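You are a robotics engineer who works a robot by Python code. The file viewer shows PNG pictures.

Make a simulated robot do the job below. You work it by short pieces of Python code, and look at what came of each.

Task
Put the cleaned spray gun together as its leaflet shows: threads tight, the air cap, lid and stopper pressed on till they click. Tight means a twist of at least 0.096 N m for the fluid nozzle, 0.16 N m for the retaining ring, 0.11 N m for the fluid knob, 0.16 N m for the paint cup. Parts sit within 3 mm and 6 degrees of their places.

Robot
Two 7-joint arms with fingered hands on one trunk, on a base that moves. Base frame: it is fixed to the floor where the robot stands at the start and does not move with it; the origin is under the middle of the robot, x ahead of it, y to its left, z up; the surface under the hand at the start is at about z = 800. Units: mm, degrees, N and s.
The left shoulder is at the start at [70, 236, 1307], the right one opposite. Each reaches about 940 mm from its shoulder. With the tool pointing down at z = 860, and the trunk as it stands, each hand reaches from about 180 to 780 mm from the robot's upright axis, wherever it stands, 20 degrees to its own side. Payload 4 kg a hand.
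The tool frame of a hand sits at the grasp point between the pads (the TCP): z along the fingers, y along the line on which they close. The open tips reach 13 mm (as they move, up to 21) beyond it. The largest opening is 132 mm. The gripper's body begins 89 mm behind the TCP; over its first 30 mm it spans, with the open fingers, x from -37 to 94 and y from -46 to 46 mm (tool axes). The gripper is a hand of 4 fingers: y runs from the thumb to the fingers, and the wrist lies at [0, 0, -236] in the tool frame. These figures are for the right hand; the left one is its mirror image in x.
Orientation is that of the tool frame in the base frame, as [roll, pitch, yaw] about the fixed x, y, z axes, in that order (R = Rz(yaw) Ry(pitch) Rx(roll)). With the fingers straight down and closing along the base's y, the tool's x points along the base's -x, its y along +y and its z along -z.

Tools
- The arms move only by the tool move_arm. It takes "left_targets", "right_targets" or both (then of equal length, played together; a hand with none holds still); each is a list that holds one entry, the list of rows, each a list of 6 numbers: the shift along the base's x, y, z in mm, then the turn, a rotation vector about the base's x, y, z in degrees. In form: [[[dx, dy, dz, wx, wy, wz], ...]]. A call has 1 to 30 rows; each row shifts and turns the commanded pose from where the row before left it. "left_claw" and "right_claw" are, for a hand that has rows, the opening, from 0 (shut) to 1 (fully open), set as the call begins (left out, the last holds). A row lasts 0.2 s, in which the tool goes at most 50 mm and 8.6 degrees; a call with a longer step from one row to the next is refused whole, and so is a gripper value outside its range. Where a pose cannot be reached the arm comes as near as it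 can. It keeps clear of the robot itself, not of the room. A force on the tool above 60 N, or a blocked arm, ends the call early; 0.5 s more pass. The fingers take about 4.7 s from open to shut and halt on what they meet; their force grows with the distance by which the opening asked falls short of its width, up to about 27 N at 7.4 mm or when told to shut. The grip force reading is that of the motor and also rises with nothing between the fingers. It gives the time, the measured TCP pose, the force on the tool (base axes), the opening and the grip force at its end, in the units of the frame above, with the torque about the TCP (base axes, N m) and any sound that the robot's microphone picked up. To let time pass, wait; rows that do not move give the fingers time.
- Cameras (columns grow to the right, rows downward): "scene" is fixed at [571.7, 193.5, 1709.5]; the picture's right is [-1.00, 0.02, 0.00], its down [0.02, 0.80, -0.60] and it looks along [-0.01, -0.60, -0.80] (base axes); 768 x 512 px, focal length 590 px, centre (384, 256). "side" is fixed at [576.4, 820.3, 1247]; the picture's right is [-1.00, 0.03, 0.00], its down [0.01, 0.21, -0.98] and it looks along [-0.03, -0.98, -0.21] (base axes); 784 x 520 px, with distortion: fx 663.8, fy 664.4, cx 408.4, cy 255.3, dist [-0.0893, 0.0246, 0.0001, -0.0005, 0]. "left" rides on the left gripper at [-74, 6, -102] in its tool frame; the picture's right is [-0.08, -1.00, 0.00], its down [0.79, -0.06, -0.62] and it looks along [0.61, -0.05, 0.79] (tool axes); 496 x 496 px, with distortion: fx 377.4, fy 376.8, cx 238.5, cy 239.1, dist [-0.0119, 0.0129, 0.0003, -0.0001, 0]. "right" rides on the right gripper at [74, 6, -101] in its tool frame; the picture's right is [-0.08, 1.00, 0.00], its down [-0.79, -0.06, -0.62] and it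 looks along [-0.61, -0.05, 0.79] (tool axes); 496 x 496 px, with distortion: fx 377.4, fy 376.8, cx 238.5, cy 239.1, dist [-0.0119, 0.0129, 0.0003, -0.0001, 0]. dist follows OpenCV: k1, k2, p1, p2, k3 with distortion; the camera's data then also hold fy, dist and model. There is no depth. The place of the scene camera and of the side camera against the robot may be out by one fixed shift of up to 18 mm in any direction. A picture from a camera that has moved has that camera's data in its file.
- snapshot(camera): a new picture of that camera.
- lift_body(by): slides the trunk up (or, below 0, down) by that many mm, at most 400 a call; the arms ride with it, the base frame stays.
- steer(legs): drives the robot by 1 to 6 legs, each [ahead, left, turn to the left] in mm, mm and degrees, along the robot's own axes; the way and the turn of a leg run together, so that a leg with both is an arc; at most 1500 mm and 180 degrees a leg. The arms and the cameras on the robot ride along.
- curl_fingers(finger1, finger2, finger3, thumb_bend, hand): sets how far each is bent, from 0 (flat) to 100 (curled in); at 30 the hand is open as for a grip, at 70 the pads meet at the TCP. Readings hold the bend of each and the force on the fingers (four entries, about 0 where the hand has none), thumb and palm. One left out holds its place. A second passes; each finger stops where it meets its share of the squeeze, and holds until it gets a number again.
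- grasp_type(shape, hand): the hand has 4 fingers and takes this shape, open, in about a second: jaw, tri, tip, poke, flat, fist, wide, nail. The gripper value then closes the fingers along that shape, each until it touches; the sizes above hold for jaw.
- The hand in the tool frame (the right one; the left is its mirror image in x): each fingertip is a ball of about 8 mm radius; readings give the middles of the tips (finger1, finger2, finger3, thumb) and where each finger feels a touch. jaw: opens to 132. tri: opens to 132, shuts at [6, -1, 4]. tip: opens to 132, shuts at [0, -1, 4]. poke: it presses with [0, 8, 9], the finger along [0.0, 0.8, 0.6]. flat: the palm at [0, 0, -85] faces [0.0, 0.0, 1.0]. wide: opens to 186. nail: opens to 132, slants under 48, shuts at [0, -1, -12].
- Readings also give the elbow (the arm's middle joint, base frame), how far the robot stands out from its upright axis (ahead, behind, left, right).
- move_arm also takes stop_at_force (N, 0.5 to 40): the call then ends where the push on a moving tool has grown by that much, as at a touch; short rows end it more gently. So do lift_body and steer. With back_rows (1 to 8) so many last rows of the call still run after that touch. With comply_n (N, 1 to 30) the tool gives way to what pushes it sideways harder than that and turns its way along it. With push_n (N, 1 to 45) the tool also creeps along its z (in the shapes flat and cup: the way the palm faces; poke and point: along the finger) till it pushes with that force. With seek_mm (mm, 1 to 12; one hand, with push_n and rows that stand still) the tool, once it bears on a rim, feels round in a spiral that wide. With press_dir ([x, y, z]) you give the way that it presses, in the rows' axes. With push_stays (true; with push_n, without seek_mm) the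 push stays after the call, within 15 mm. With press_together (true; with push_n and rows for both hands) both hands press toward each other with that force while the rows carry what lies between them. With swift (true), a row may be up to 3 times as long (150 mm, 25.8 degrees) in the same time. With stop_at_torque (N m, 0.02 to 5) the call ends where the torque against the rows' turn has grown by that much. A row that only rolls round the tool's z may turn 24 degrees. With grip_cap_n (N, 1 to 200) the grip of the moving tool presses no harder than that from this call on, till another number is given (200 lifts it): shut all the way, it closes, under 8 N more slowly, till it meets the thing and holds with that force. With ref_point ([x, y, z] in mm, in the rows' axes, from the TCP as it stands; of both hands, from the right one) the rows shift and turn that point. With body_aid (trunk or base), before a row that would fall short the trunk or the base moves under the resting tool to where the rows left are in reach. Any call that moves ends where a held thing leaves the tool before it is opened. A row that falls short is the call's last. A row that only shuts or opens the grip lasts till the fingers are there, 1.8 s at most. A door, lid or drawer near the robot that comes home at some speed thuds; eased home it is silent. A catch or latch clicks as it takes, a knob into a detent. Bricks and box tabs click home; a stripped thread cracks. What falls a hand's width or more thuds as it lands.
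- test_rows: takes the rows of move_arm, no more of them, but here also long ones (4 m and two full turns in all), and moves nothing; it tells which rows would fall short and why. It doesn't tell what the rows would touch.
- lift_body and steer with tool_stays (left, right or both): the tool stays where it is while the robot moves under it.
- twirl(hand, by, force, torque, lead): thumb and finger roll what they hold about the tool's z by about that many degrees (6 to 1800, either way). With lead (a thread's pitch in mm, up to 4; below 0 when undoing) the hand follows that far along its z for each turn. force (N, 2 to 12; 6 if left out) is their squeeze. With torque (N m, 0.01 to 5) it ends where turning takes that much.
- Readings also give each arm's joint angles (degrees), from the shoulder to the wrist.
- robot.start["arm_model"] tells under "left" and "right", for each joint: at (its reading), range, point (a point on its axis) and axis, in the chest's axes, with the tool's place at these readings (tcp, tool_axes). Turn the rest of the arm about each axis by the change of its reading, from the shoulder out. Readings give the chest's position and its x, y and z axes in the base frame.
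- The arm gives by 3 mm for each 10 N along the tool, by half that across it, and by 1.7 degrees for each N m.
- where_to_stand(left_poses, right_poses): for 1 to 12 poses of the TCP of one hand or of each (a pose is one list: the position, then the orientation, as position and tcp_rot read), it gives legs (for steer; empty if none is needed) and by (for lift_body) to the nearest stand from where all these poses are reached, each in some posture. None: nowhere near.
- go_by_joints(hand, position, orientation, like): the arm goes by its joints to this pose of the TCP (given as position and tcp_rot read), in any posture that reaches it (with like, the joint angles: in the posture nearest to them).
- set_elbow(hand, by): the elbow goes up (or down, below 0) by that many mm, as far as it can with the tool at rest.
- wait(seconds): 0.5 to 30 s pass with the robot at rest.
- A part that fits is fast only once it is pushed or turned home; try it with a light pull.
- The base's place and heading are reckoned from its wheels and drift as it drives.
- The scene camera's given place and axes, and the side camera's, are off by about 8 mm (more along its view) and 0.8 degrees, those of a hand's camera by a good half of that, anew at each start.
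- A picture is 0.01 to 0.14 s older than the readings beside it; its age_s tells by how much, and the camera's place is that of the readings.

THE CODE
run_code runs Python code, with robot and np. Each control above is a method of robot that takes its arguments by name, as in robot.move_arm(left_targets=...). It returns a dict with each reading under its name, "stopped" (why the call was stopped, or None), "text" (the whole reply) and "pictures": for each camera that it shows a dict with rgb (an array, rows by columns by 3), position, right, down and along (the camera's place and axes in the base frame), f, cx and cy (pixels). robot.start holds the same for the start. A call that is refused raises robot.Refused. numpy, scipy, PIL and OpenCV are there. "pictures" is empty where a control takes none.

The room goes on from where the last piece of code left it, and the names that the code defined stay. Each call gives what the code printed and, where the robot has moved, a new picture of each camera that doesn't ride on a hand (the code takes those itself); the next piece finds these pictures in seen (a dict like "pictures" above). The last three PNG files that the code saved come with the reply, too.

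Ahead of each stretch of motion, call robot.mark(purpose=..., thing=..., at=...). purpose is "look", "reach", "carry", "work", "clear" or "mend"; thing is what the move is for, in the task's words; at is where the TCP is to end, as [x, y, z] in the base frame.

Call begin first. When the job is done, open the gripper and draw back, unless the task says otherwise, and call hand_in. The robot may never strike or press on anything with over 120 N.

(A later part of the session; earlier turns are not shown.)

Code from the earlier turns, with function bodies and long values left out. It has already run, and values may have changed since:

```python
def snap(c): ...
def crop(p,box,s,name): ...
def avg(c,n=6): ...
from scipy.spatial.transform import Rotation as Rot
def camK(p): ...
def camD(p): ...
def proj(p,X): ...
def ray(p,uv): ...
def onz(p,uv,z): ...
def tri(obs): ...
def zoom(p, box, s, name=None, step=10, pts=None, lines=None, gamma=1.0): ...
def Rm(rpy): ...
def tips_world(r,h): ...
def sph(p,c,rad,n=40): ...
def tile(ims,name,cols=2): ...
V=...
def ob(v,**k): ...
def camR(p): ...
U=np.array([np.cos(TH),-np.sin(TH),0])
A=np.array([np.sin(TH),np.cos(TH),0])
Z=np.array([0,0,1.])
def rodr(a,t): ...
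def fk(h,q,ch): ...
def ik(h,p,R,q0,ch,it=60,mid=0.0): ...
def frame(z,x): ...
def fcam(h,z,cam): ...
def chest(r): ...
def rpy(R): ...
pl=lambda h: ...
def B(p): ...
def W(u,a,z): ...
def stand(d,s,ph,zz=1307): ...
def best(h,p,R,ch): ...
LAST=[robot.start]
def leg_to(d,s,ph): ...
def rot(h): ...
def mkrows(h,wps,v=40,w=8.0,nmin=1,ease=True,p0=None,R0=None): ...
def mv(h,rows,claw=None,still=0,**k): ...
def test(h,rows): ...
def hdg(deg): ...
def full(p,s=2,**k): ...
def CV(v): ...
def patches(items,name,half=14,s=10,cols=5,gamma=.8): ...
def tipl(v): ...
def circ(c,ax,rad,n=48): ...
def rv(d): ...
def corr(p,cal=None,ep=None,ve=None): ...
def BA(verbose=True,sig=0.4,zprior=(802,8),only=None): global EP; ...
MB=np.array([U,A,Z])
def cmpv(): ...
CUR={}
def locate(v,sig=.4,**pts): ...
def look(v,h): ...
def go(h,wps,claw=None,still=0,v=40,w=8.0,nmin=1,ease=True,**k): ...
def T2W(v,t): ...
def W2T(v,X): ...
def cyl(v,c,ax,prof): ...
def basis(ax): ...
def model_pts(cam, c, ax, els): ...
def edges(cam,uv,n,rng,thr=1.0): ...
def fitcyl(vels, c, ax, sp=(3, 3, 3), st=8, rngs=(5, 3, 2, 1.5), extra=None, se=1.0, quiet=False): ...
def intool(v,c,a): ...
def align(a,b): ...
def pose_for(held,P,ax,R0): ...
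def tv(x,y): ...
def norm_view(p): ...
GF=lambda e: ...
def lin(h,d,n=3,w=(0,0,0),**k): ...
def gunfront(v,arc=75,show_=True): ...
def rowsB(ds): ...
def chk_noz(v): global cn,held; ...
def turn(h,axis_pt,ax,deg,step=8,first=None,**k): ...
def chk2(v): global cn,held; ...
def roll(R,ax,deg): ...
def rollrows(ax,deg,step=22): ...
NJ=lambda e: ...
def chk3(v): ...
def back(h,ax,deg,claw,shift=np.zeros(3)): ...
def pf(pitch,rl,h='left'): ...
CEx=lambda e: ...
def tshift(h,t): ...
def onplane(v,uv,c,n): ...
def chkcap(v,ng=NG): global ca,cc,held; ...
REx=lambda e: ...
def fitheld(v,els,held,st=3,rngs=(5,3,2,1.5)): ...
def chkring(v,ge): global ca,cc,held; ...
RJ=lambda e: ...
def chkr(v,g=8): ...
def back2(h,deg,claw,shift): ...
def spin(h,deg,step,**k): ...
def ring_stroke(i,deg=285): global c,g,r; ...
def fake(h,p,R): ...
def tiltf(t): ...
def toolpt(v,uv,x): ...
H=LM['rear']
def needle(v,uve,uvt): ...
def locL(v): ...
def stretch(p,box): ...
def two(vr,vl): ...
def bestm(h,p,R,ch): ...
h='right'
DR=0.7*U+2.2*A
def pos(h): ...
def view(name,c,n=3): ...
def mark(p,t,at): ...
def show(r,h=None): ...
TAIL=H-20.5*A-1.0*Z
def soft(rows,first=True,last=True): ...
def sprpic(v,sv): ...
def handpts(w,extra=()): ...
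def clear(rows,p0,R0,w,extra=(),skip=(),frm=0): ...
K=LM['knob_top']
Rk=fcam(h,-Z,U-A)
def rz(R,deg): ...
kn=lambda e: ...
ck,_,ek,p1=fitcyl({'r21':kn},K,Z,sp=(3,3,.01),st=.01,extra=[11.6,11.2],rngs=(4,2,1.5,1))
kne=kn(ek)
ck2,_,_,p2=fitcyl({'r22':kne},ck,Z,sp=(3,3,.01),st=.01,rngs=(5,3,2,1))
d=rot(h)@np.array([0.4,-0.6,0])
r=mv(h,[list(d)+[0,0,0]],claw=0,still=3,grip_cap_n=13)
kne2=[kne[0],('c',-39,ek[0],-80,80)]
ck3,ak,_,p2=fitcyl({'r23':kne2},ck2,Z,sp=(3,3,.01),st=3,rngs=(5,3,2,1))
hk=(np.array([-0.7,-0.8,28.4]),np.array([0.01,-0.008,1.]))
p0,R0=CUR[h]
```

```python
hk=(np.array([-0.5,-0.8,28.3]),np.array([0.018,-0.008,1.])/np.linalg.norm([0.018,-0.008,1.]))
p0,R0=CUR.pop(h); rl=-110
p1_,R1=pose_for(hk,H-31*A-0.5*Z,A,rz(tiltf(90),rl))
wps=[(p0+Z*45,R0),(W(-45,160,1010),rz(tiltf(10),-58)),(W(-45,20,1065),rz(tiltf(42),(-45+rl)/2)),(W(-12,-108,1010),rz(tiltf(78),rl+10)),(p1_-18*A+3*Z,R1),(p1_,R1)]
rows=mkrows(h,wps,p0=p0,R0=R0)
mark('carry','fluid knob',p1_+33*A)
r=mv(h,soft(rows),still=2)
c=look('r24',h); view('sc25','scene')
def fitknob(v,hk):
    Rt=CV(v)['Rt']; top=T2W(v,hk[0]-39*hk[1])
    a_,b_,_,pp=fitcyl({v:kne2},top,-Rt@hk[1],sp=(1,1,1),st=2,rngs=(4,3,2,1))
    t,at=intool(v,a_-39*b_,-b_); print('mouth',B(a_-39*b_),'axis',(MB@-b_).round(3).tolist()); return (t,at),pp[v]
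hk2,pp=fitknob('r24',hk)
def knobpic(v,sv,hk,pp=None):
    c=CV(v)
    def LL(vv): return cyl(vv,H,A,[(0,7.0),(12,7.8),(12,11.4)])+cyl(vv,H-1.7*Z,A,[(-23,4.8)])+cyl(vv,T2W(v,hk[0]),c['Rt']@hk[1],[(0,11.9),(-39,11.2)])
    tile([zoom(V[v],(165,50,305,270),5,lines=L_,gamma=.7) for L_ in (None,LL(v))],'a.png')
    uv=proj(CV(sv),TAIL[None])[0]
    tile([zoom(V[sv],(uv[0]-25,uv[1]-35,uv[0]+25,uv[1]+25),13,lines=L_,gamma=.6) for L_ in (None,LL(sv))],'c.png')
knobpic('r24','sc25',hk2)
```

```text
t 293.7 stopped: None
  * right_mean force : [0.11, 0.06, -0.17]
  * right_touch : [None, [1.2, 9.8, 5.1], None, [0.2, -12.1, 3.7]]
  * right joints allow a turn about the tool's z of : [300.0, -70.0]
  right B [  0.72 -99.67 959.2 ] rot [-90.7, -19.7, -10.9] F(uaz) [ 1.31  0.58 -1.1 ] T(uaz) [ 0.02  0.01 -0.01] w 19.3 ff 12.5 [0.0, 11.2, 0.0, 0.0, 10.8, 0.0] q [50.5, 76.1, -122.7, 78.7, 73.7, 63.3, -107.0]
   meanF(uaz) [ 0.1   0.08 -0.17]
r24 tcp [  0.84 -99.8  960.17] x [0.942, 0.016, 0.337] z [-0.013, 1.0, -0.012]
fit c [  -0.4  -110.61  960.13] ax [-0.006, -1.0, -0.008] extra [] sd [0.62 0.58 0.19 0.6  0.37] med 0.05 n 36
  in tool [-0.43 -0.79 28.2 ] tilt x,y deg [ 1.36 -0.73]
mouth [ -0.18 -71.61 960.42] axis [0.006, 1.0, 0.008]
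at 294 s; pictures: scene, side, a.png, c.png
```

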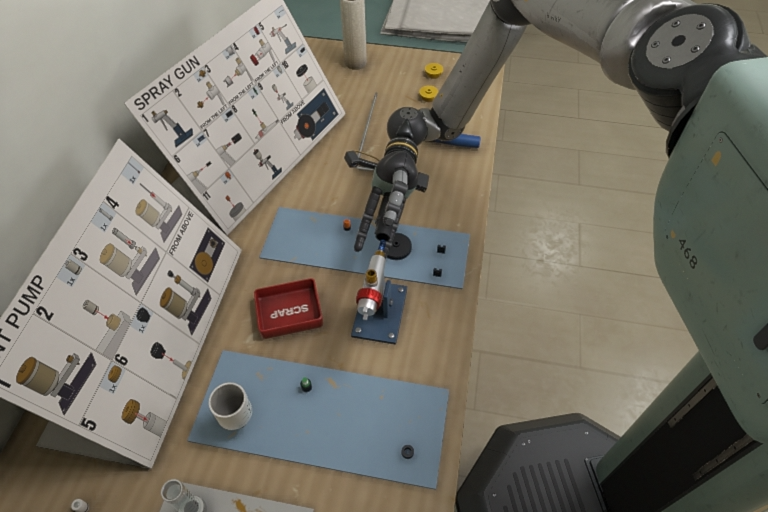

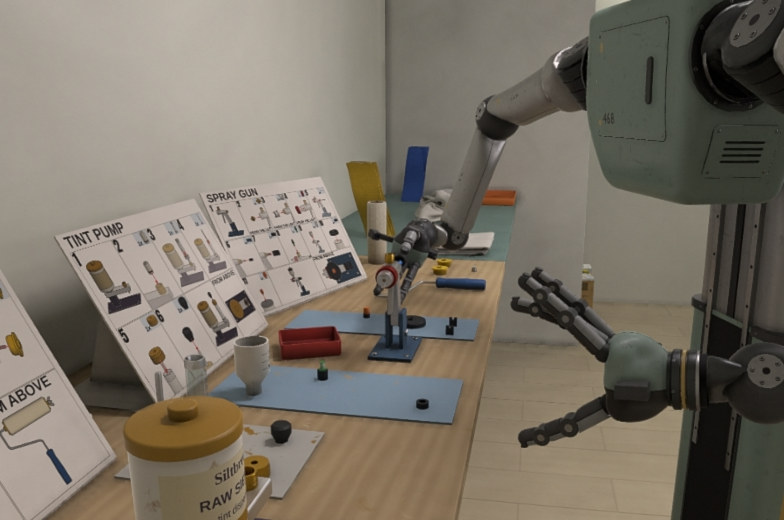

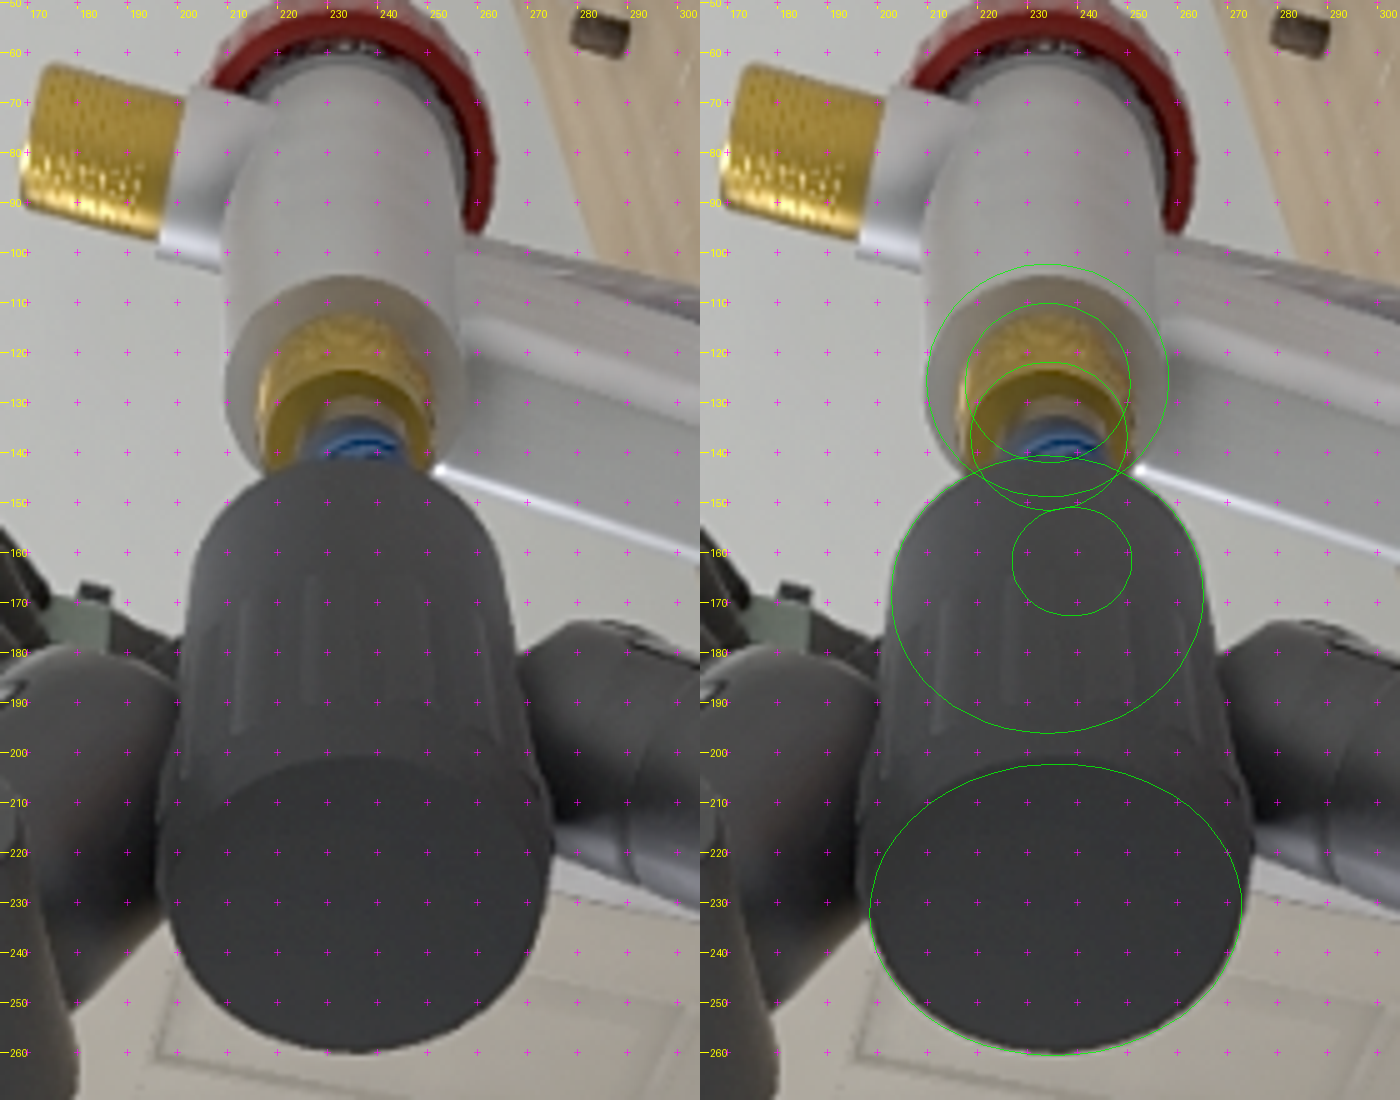

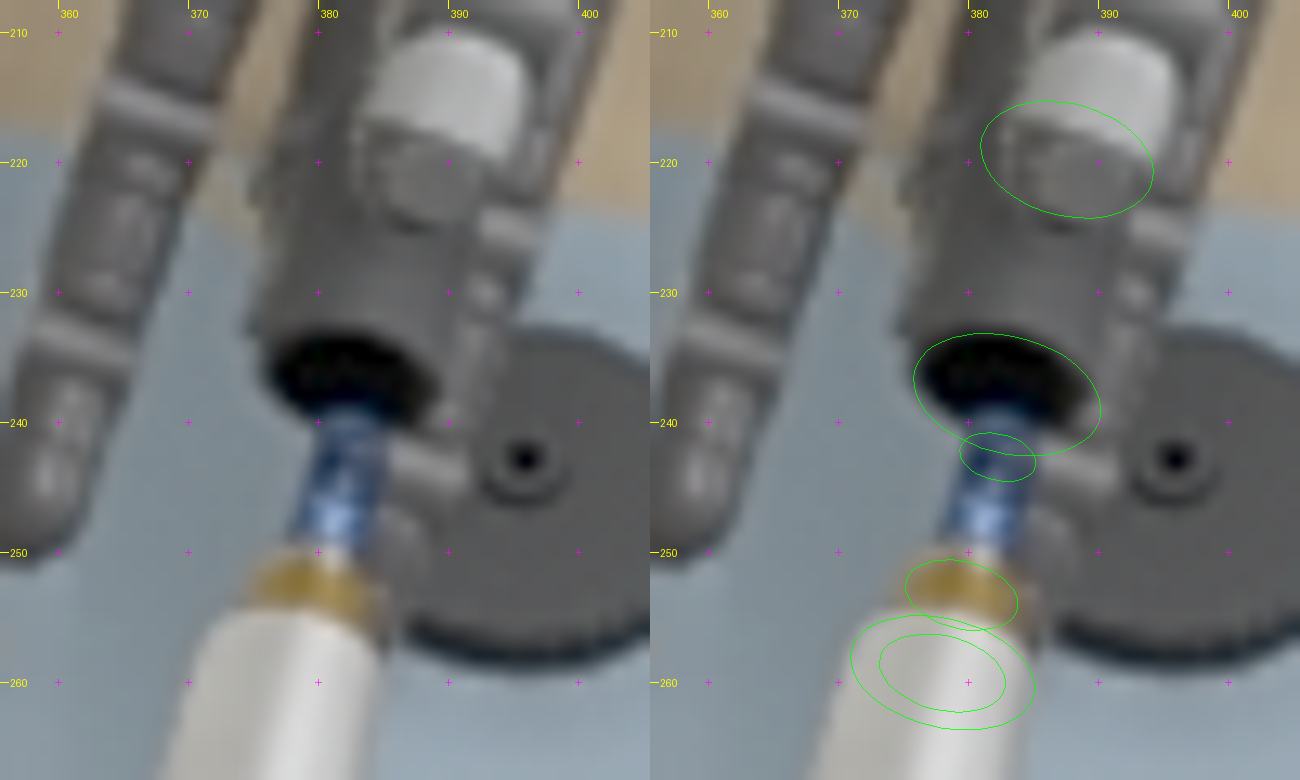

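```python
DR=1.6*U+1.7*A
CUR.pop(h,None)
r=mv(h,rowsB([(-1.2,3,-0.65),(-0.1,6,0),(0,8,0),(0,8,0),(0,3.5,0)]),still=1)
c=look('r25',h); view('sc26','scene')
hk2,pp=fitknob('r25',hk)
knobpic('r25','sc26',hk2)
```

```text
t 295.0 stopped: None
  * right_touch : [None, [0.0, 10.4, 5.0], None, [-0.2, -12.6, 3.6]]
  * right joints allow a turn about the tool's z of : [310.0, -60.0]
  right B [  0.75 -70.21 958.7 ] rot [-90.7, -19.7, -10.9] F(uaz) [-0.31  0.04  0.3 ] T(uaz) [-0.   -0.03  0.01] w 19.3 ff 13.6 [0.0, 11.1, 0.0, 0.0, 10.7, 0.1] q [55.5, 77.4, -125.0, 85.6, 61.9, 61.5, -117.5]
r25 tcp [  0.33 -70.66 958.92] x [0.941, 0.016, 0.337] z [-0.013, 1.0, -0.012]
fit c [ -0.87 -81.52 958.88] ax [-0.005, -1.0, -0.008] extra [] sd [0.63 0.59 0.2  0.61 0.37] med 0.01 n 37
  in tool [-0.4  -0.79 28.14] tilt x,y deg [ 1.33 -0.73]
mouth [ -0.67 -42.52 959.18] axis [0.005, 1.0, 0.008]
at 295 s; pictures: scene, side, a.png, c.png
```

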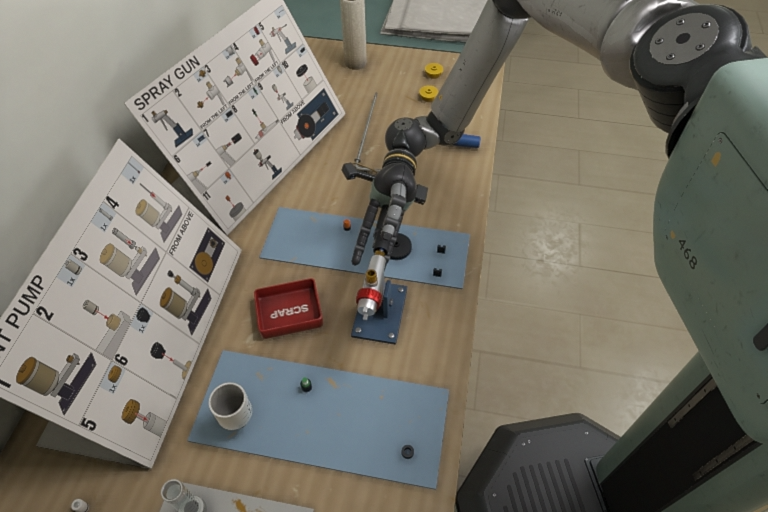

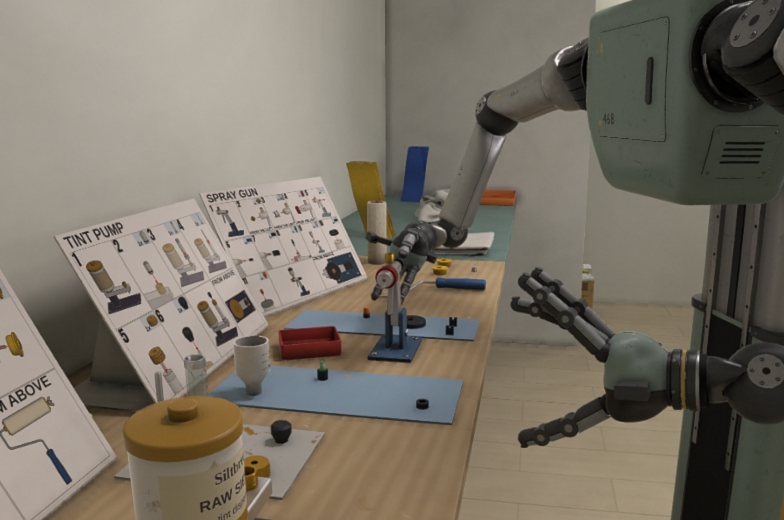

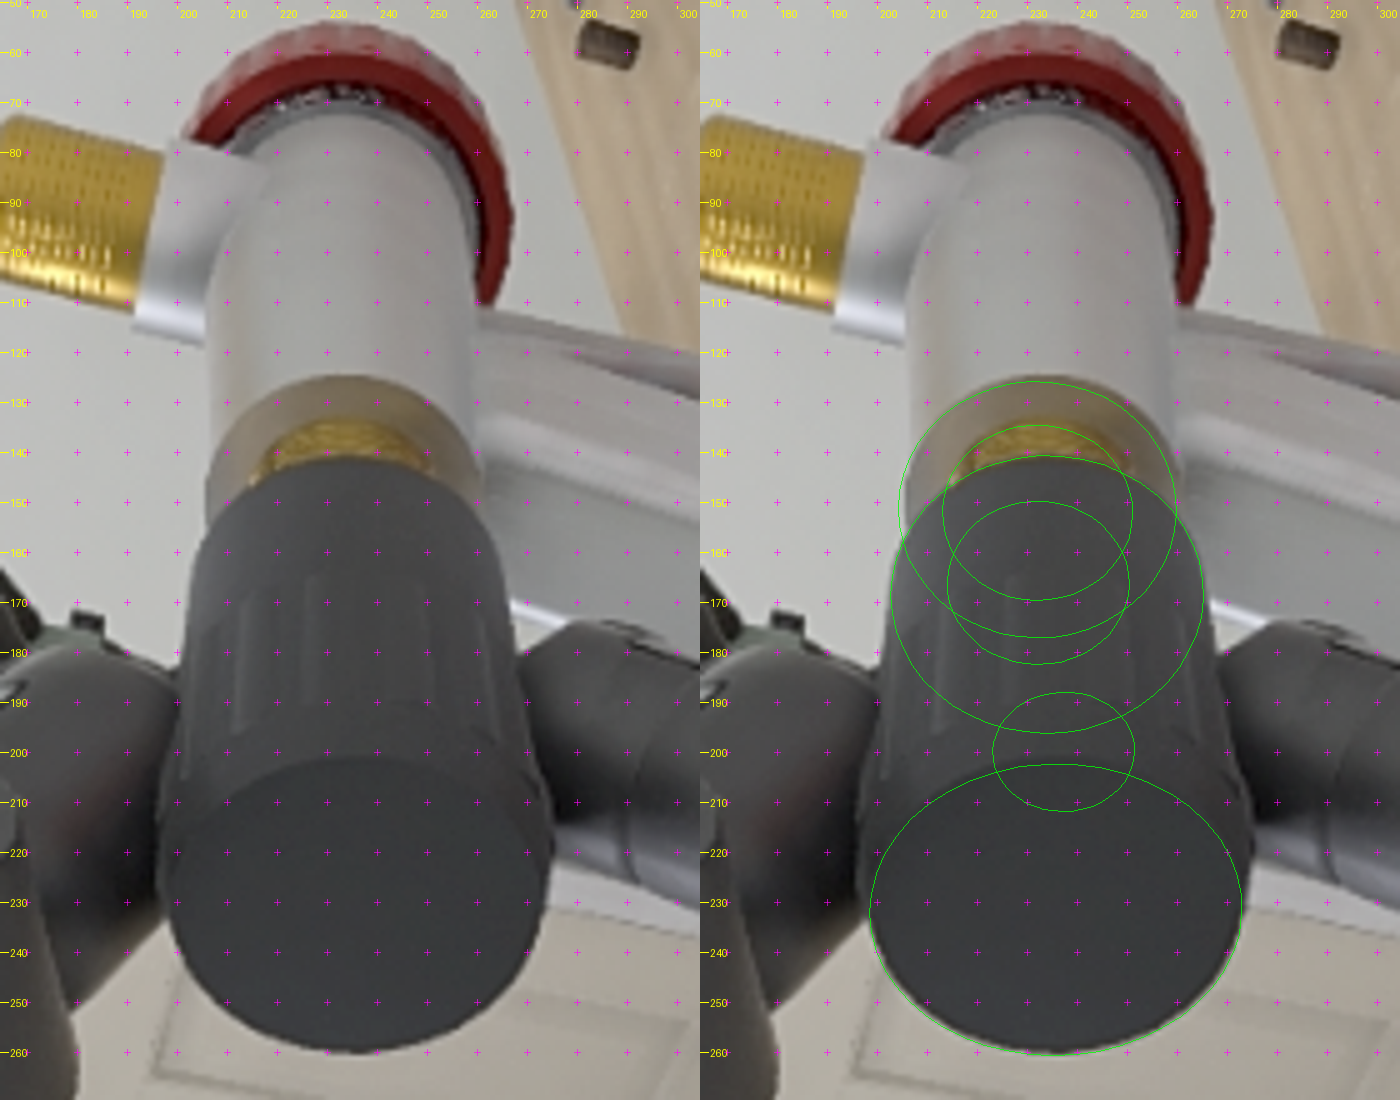

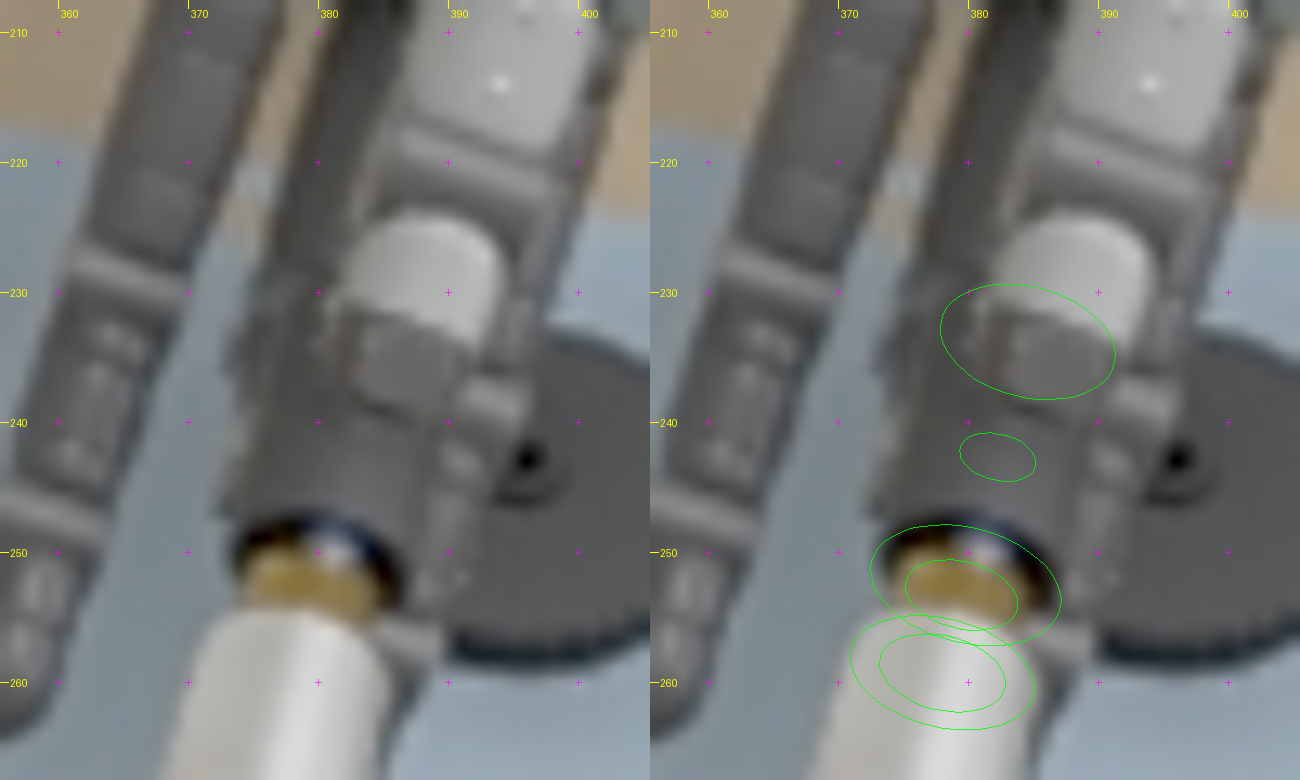

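```python
CUR.pop(h,None)
r=mv(h,rowsB([(0.1,1.3,0.15)]+[(0,1.3,0)]*11),stop_at_force=3)
c=look('r26',h); view('sc27','scene')
hk2,pp=fitknob('r26',hk)
knobpic('r26','sc27',hk2)
```

```text
t 297.4 stopped: stopped in row 9 (right hand): the force on the tool changed by as much as was asked; the commanded pose now lies on the row's line, as far along as the tool got
  * right_touch : [None, [0.1, 9.8, 5.2], None, [0.3, -12.1, 2.9]]
  * right joints allow a turn about the tool's z of : [310.0, -60.0]
  * stopped in row 9 (right hand) : the force on the tool changed by as much as was asked; the commanded pose now lies on the row's line, as far along as the tool got
  right B [ -1.28 -61.54 959.1 ] rot [-90.7, -19.7, -10.9] F(uaz) [-0.08 -0.12  0.  ] T(uaz) [-0.02 -0.01  0.01] w 19.3 ff 13.1 [0.0, 11.1, 0.1, 0.0, 10.8, 0.0] q [55.0, 78.0, -122.7, 87.8, 56.8, 61.0, -121.2]
r26 tcp [ -1.13 -61.81 959.24] x [0.941, 0.017, 0.337] z [-0.013, 1.0, -0.013]
fit c [ -2.46 -72.89 959.25] ax [-0.021, -1.0, -0.007] extra [] sd [0.68 0.62 0.2  0.66 0.39] med 0.08 n 35
  in tool [ 0.07 -0.65 27.91] tilt x,y deg [ 2.2  -0.41]
mouth [ -1.66 -33.9  959.52] axis [0.021, 1.0, 0.007]
at 297 s; pictures: scene, side, a.png, c.png
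```

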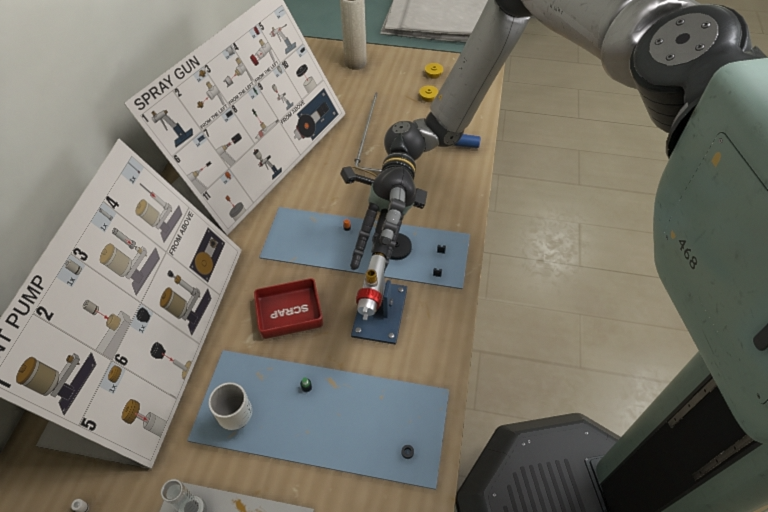

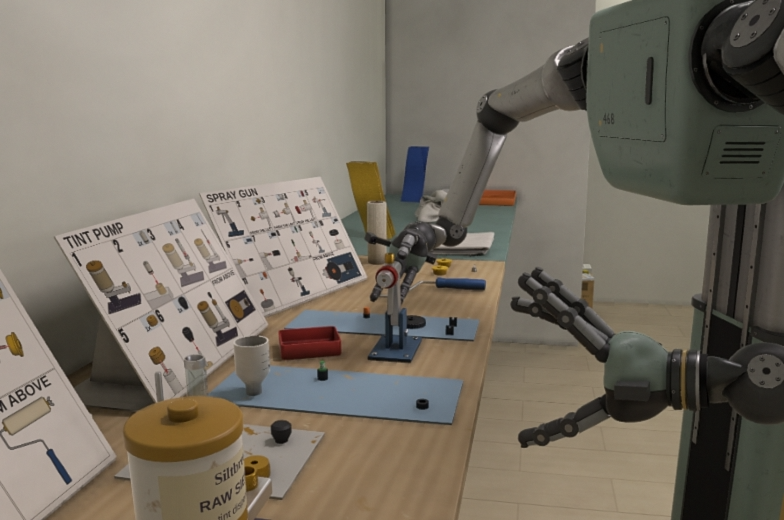

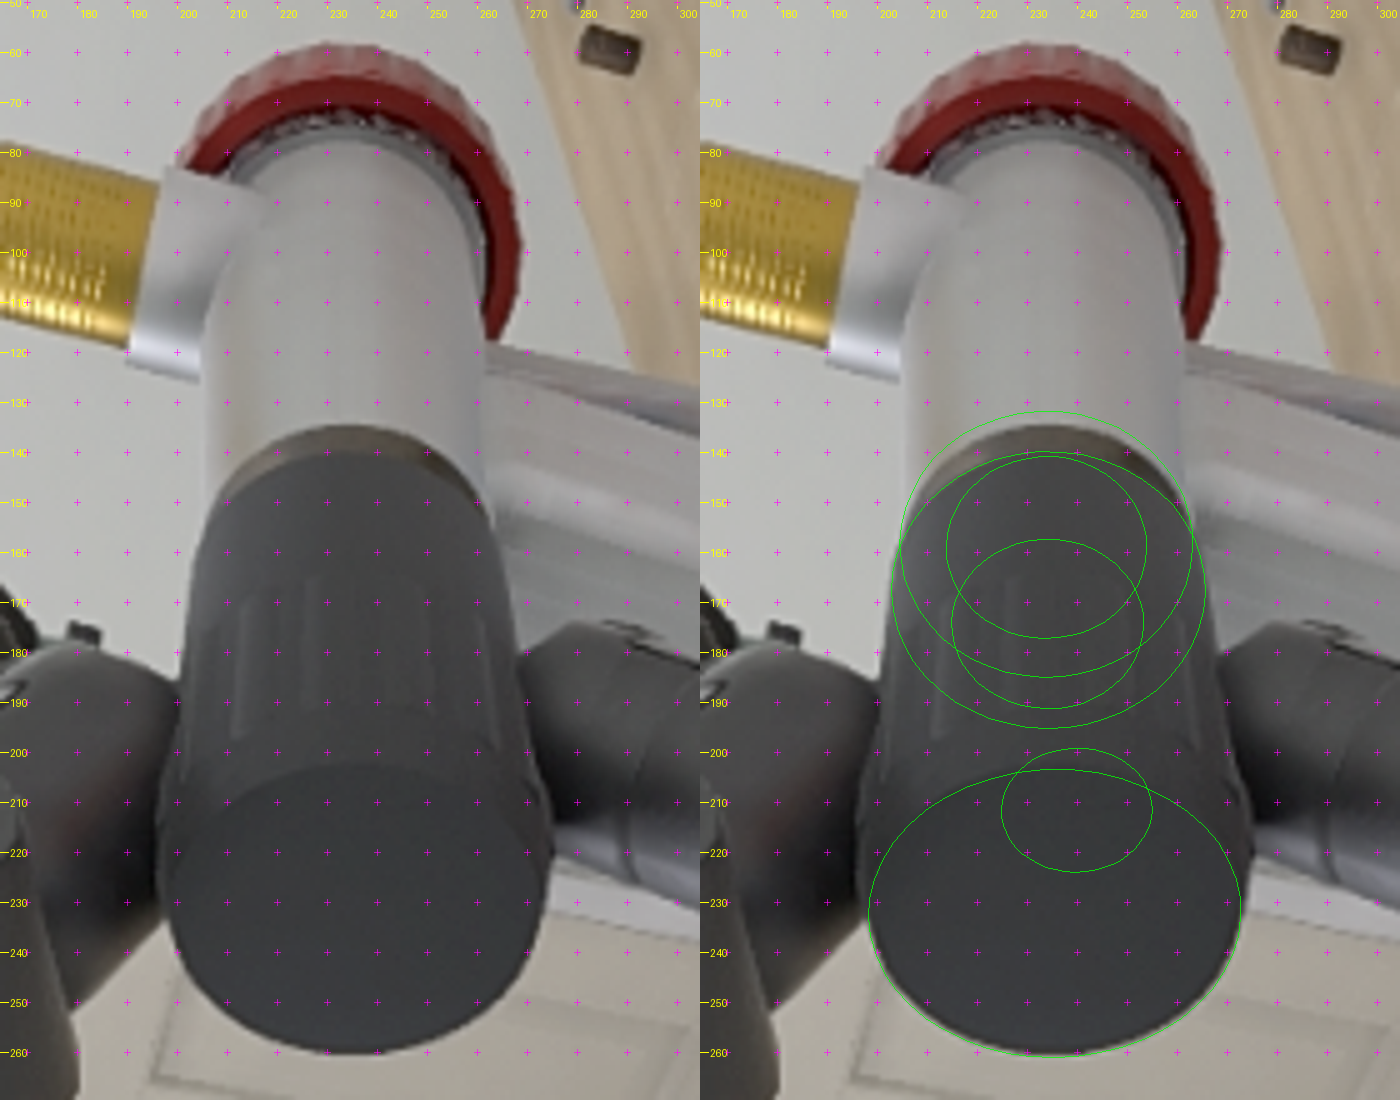

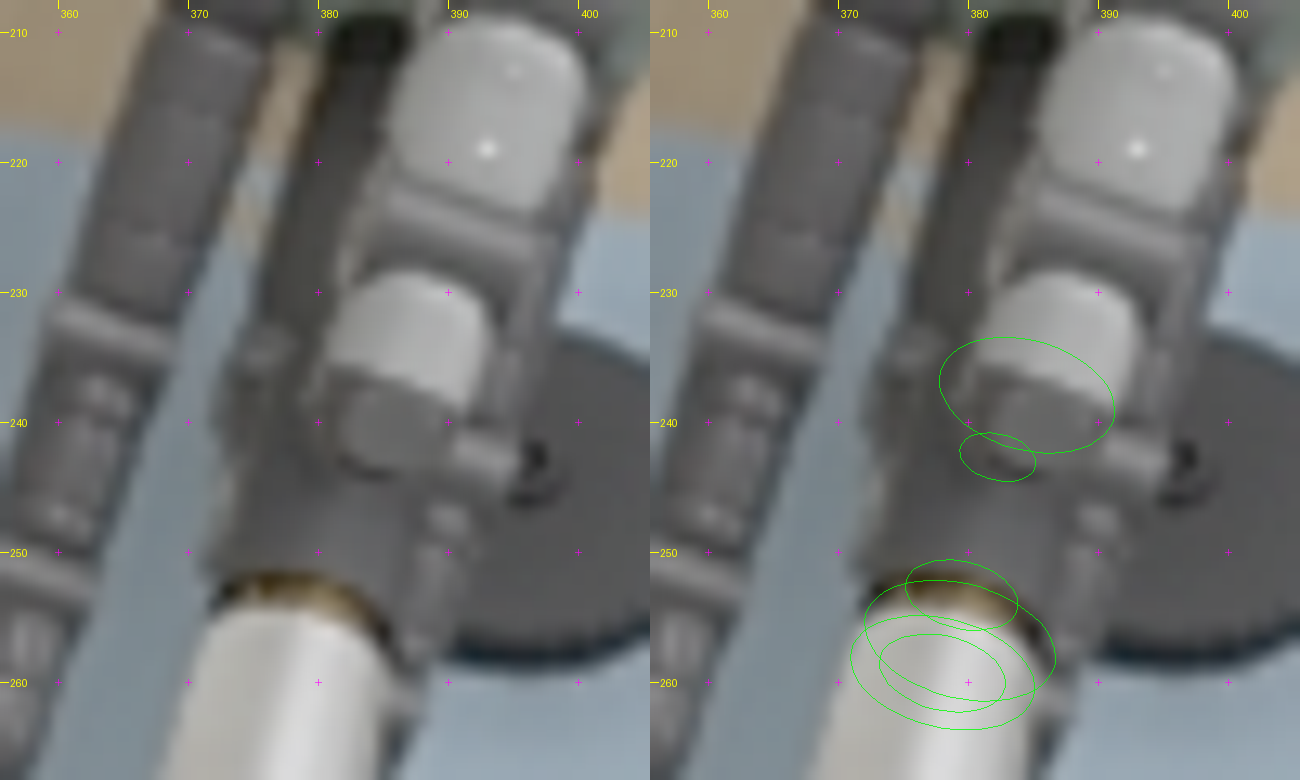

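```python
view('sd27','side')
print([ (k,np.round(B(CV(k)['position'])).tolist()) for k in V if V[k]['cam']=='right'][:12])
c=CV('r26')
ring_=lambda v:[proj(CV(v),circ(W(-.6,a_,959.9),A,r_)) for a_,r_ in((-45,87),(-58,108))]
ims=[]
for v in ['r24','r12']:
    ims.append(zoom(V[v],(0,0,496,300),1.8,lines=ring_(v),step=20))
ims.append(zoom(V['sc20'],(330,230,440,350),6,lines=ring_('sc20')))
ims.append(zoom(V['sc27'],(330,230,440,350),6))
tile(ims,'a.png')
```

```text
[('r0', [-174.0, -238.0, 1320.0]), ('r1', [-355.0, -639.0, 1318.0]), ('r2', [-85.0, -360.0, 1000.0]), ('r3', [-97.0, -333.0, 905.0]), ('r4', [-96.0, -318.0, 877.0]), ('r5', [-96.0, -319.0, 877.0]), ('r6', [-96.0, -320.0, 898.0]), ('r7', [-3.0, -260.0, 1013.0]), ('r8', [-3.0, -236.0, 1012.0]), ('r9', [-4.0, -167.0, 1009.0]), ('r10', [5.0, -216.0, 1085.0]), ('r11', [4.0, -217.0, 1085.0])]
at 297 s; pictures: a.png
```

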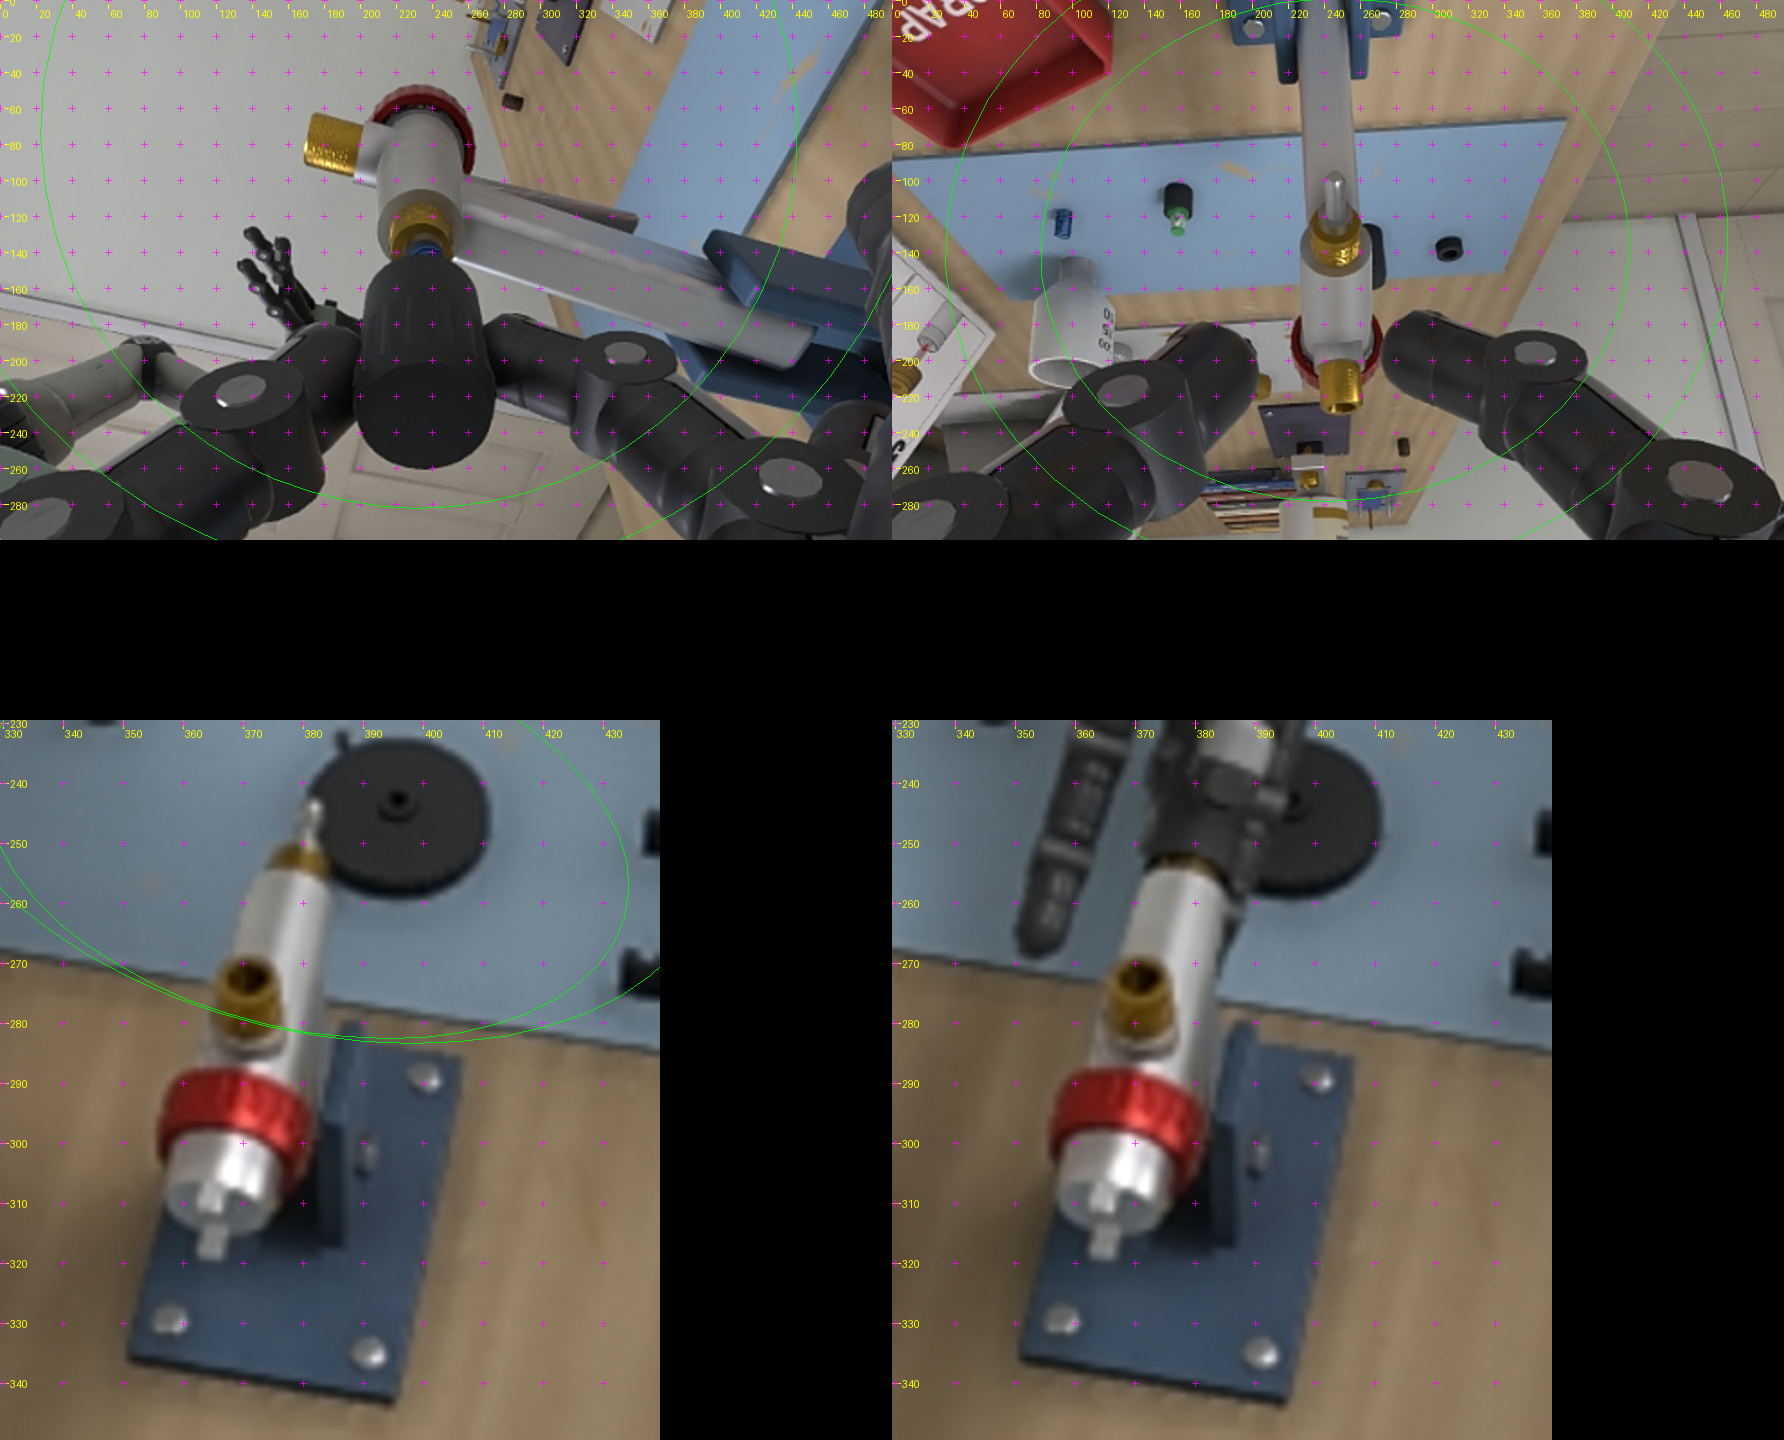

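```python
print([ (k,np.round(B(CV(k)['position'])).tolist()) for k in V if V[k]['cam']=='left'][::3])
zoom(V['r24'],(240,90,496,260),5,'a.png',gamma=.7)
zoom(V['r26'],(240,90,496,300),5,'b.png',gamma=.6)
ims=[]
for v in ['r2','r3','r7']:
    uv=proj(CV(v),W(0,-50,870)[None])[0]; print(v,uv)
    ims.append(zoom(V[v],(uv[0]-50,uv[1]-60,uv[0]+50,uv[1]+60),6,gamma=.7))
tile(ims,'c.png',cols=3)
```

```text
[('l0', [-91.0, 318.0, 1288.0]), ('l3', [-176.0, 186.0, 1069.0]), ('l6', [-161.0, 206.0, 919.0]), ('l9', [-62.0, 191.0, 958.0]), ('l12', [6.0, 160.0, 903.0]), ('l15', [-67.0, 157.0, 967.0]), ('l18', [68.0, 152.0, 980.0]), ('l21', [-70.0, 157.0, 958.0]), ('l24', [52.0, 157.0, 1006.0]), ('l27', [8.0, 234.0, 961.0]), ('l30', [-49.0, 191.0, 910.0]), ('l33', [-49.0, 160.0, 910.0]), ('l36', [50.0, -213.0, 915.0]), ('l39', [-32.0, 192.0, 1022.0]), ('l42', [66.0, 151.0, 943.0]), ('l45', [52.0, 151.0, 1008.0]), ('l48', [-215.0, 115.0, 974.0]), ('l51', [-215.0, 116.0, 973.0])]
r2 [160.87 240.53]
r3 [129.3 345.4]
r7 [237.26 144.63]
at 297 s; pictures: a.png, b.png, c.png
```

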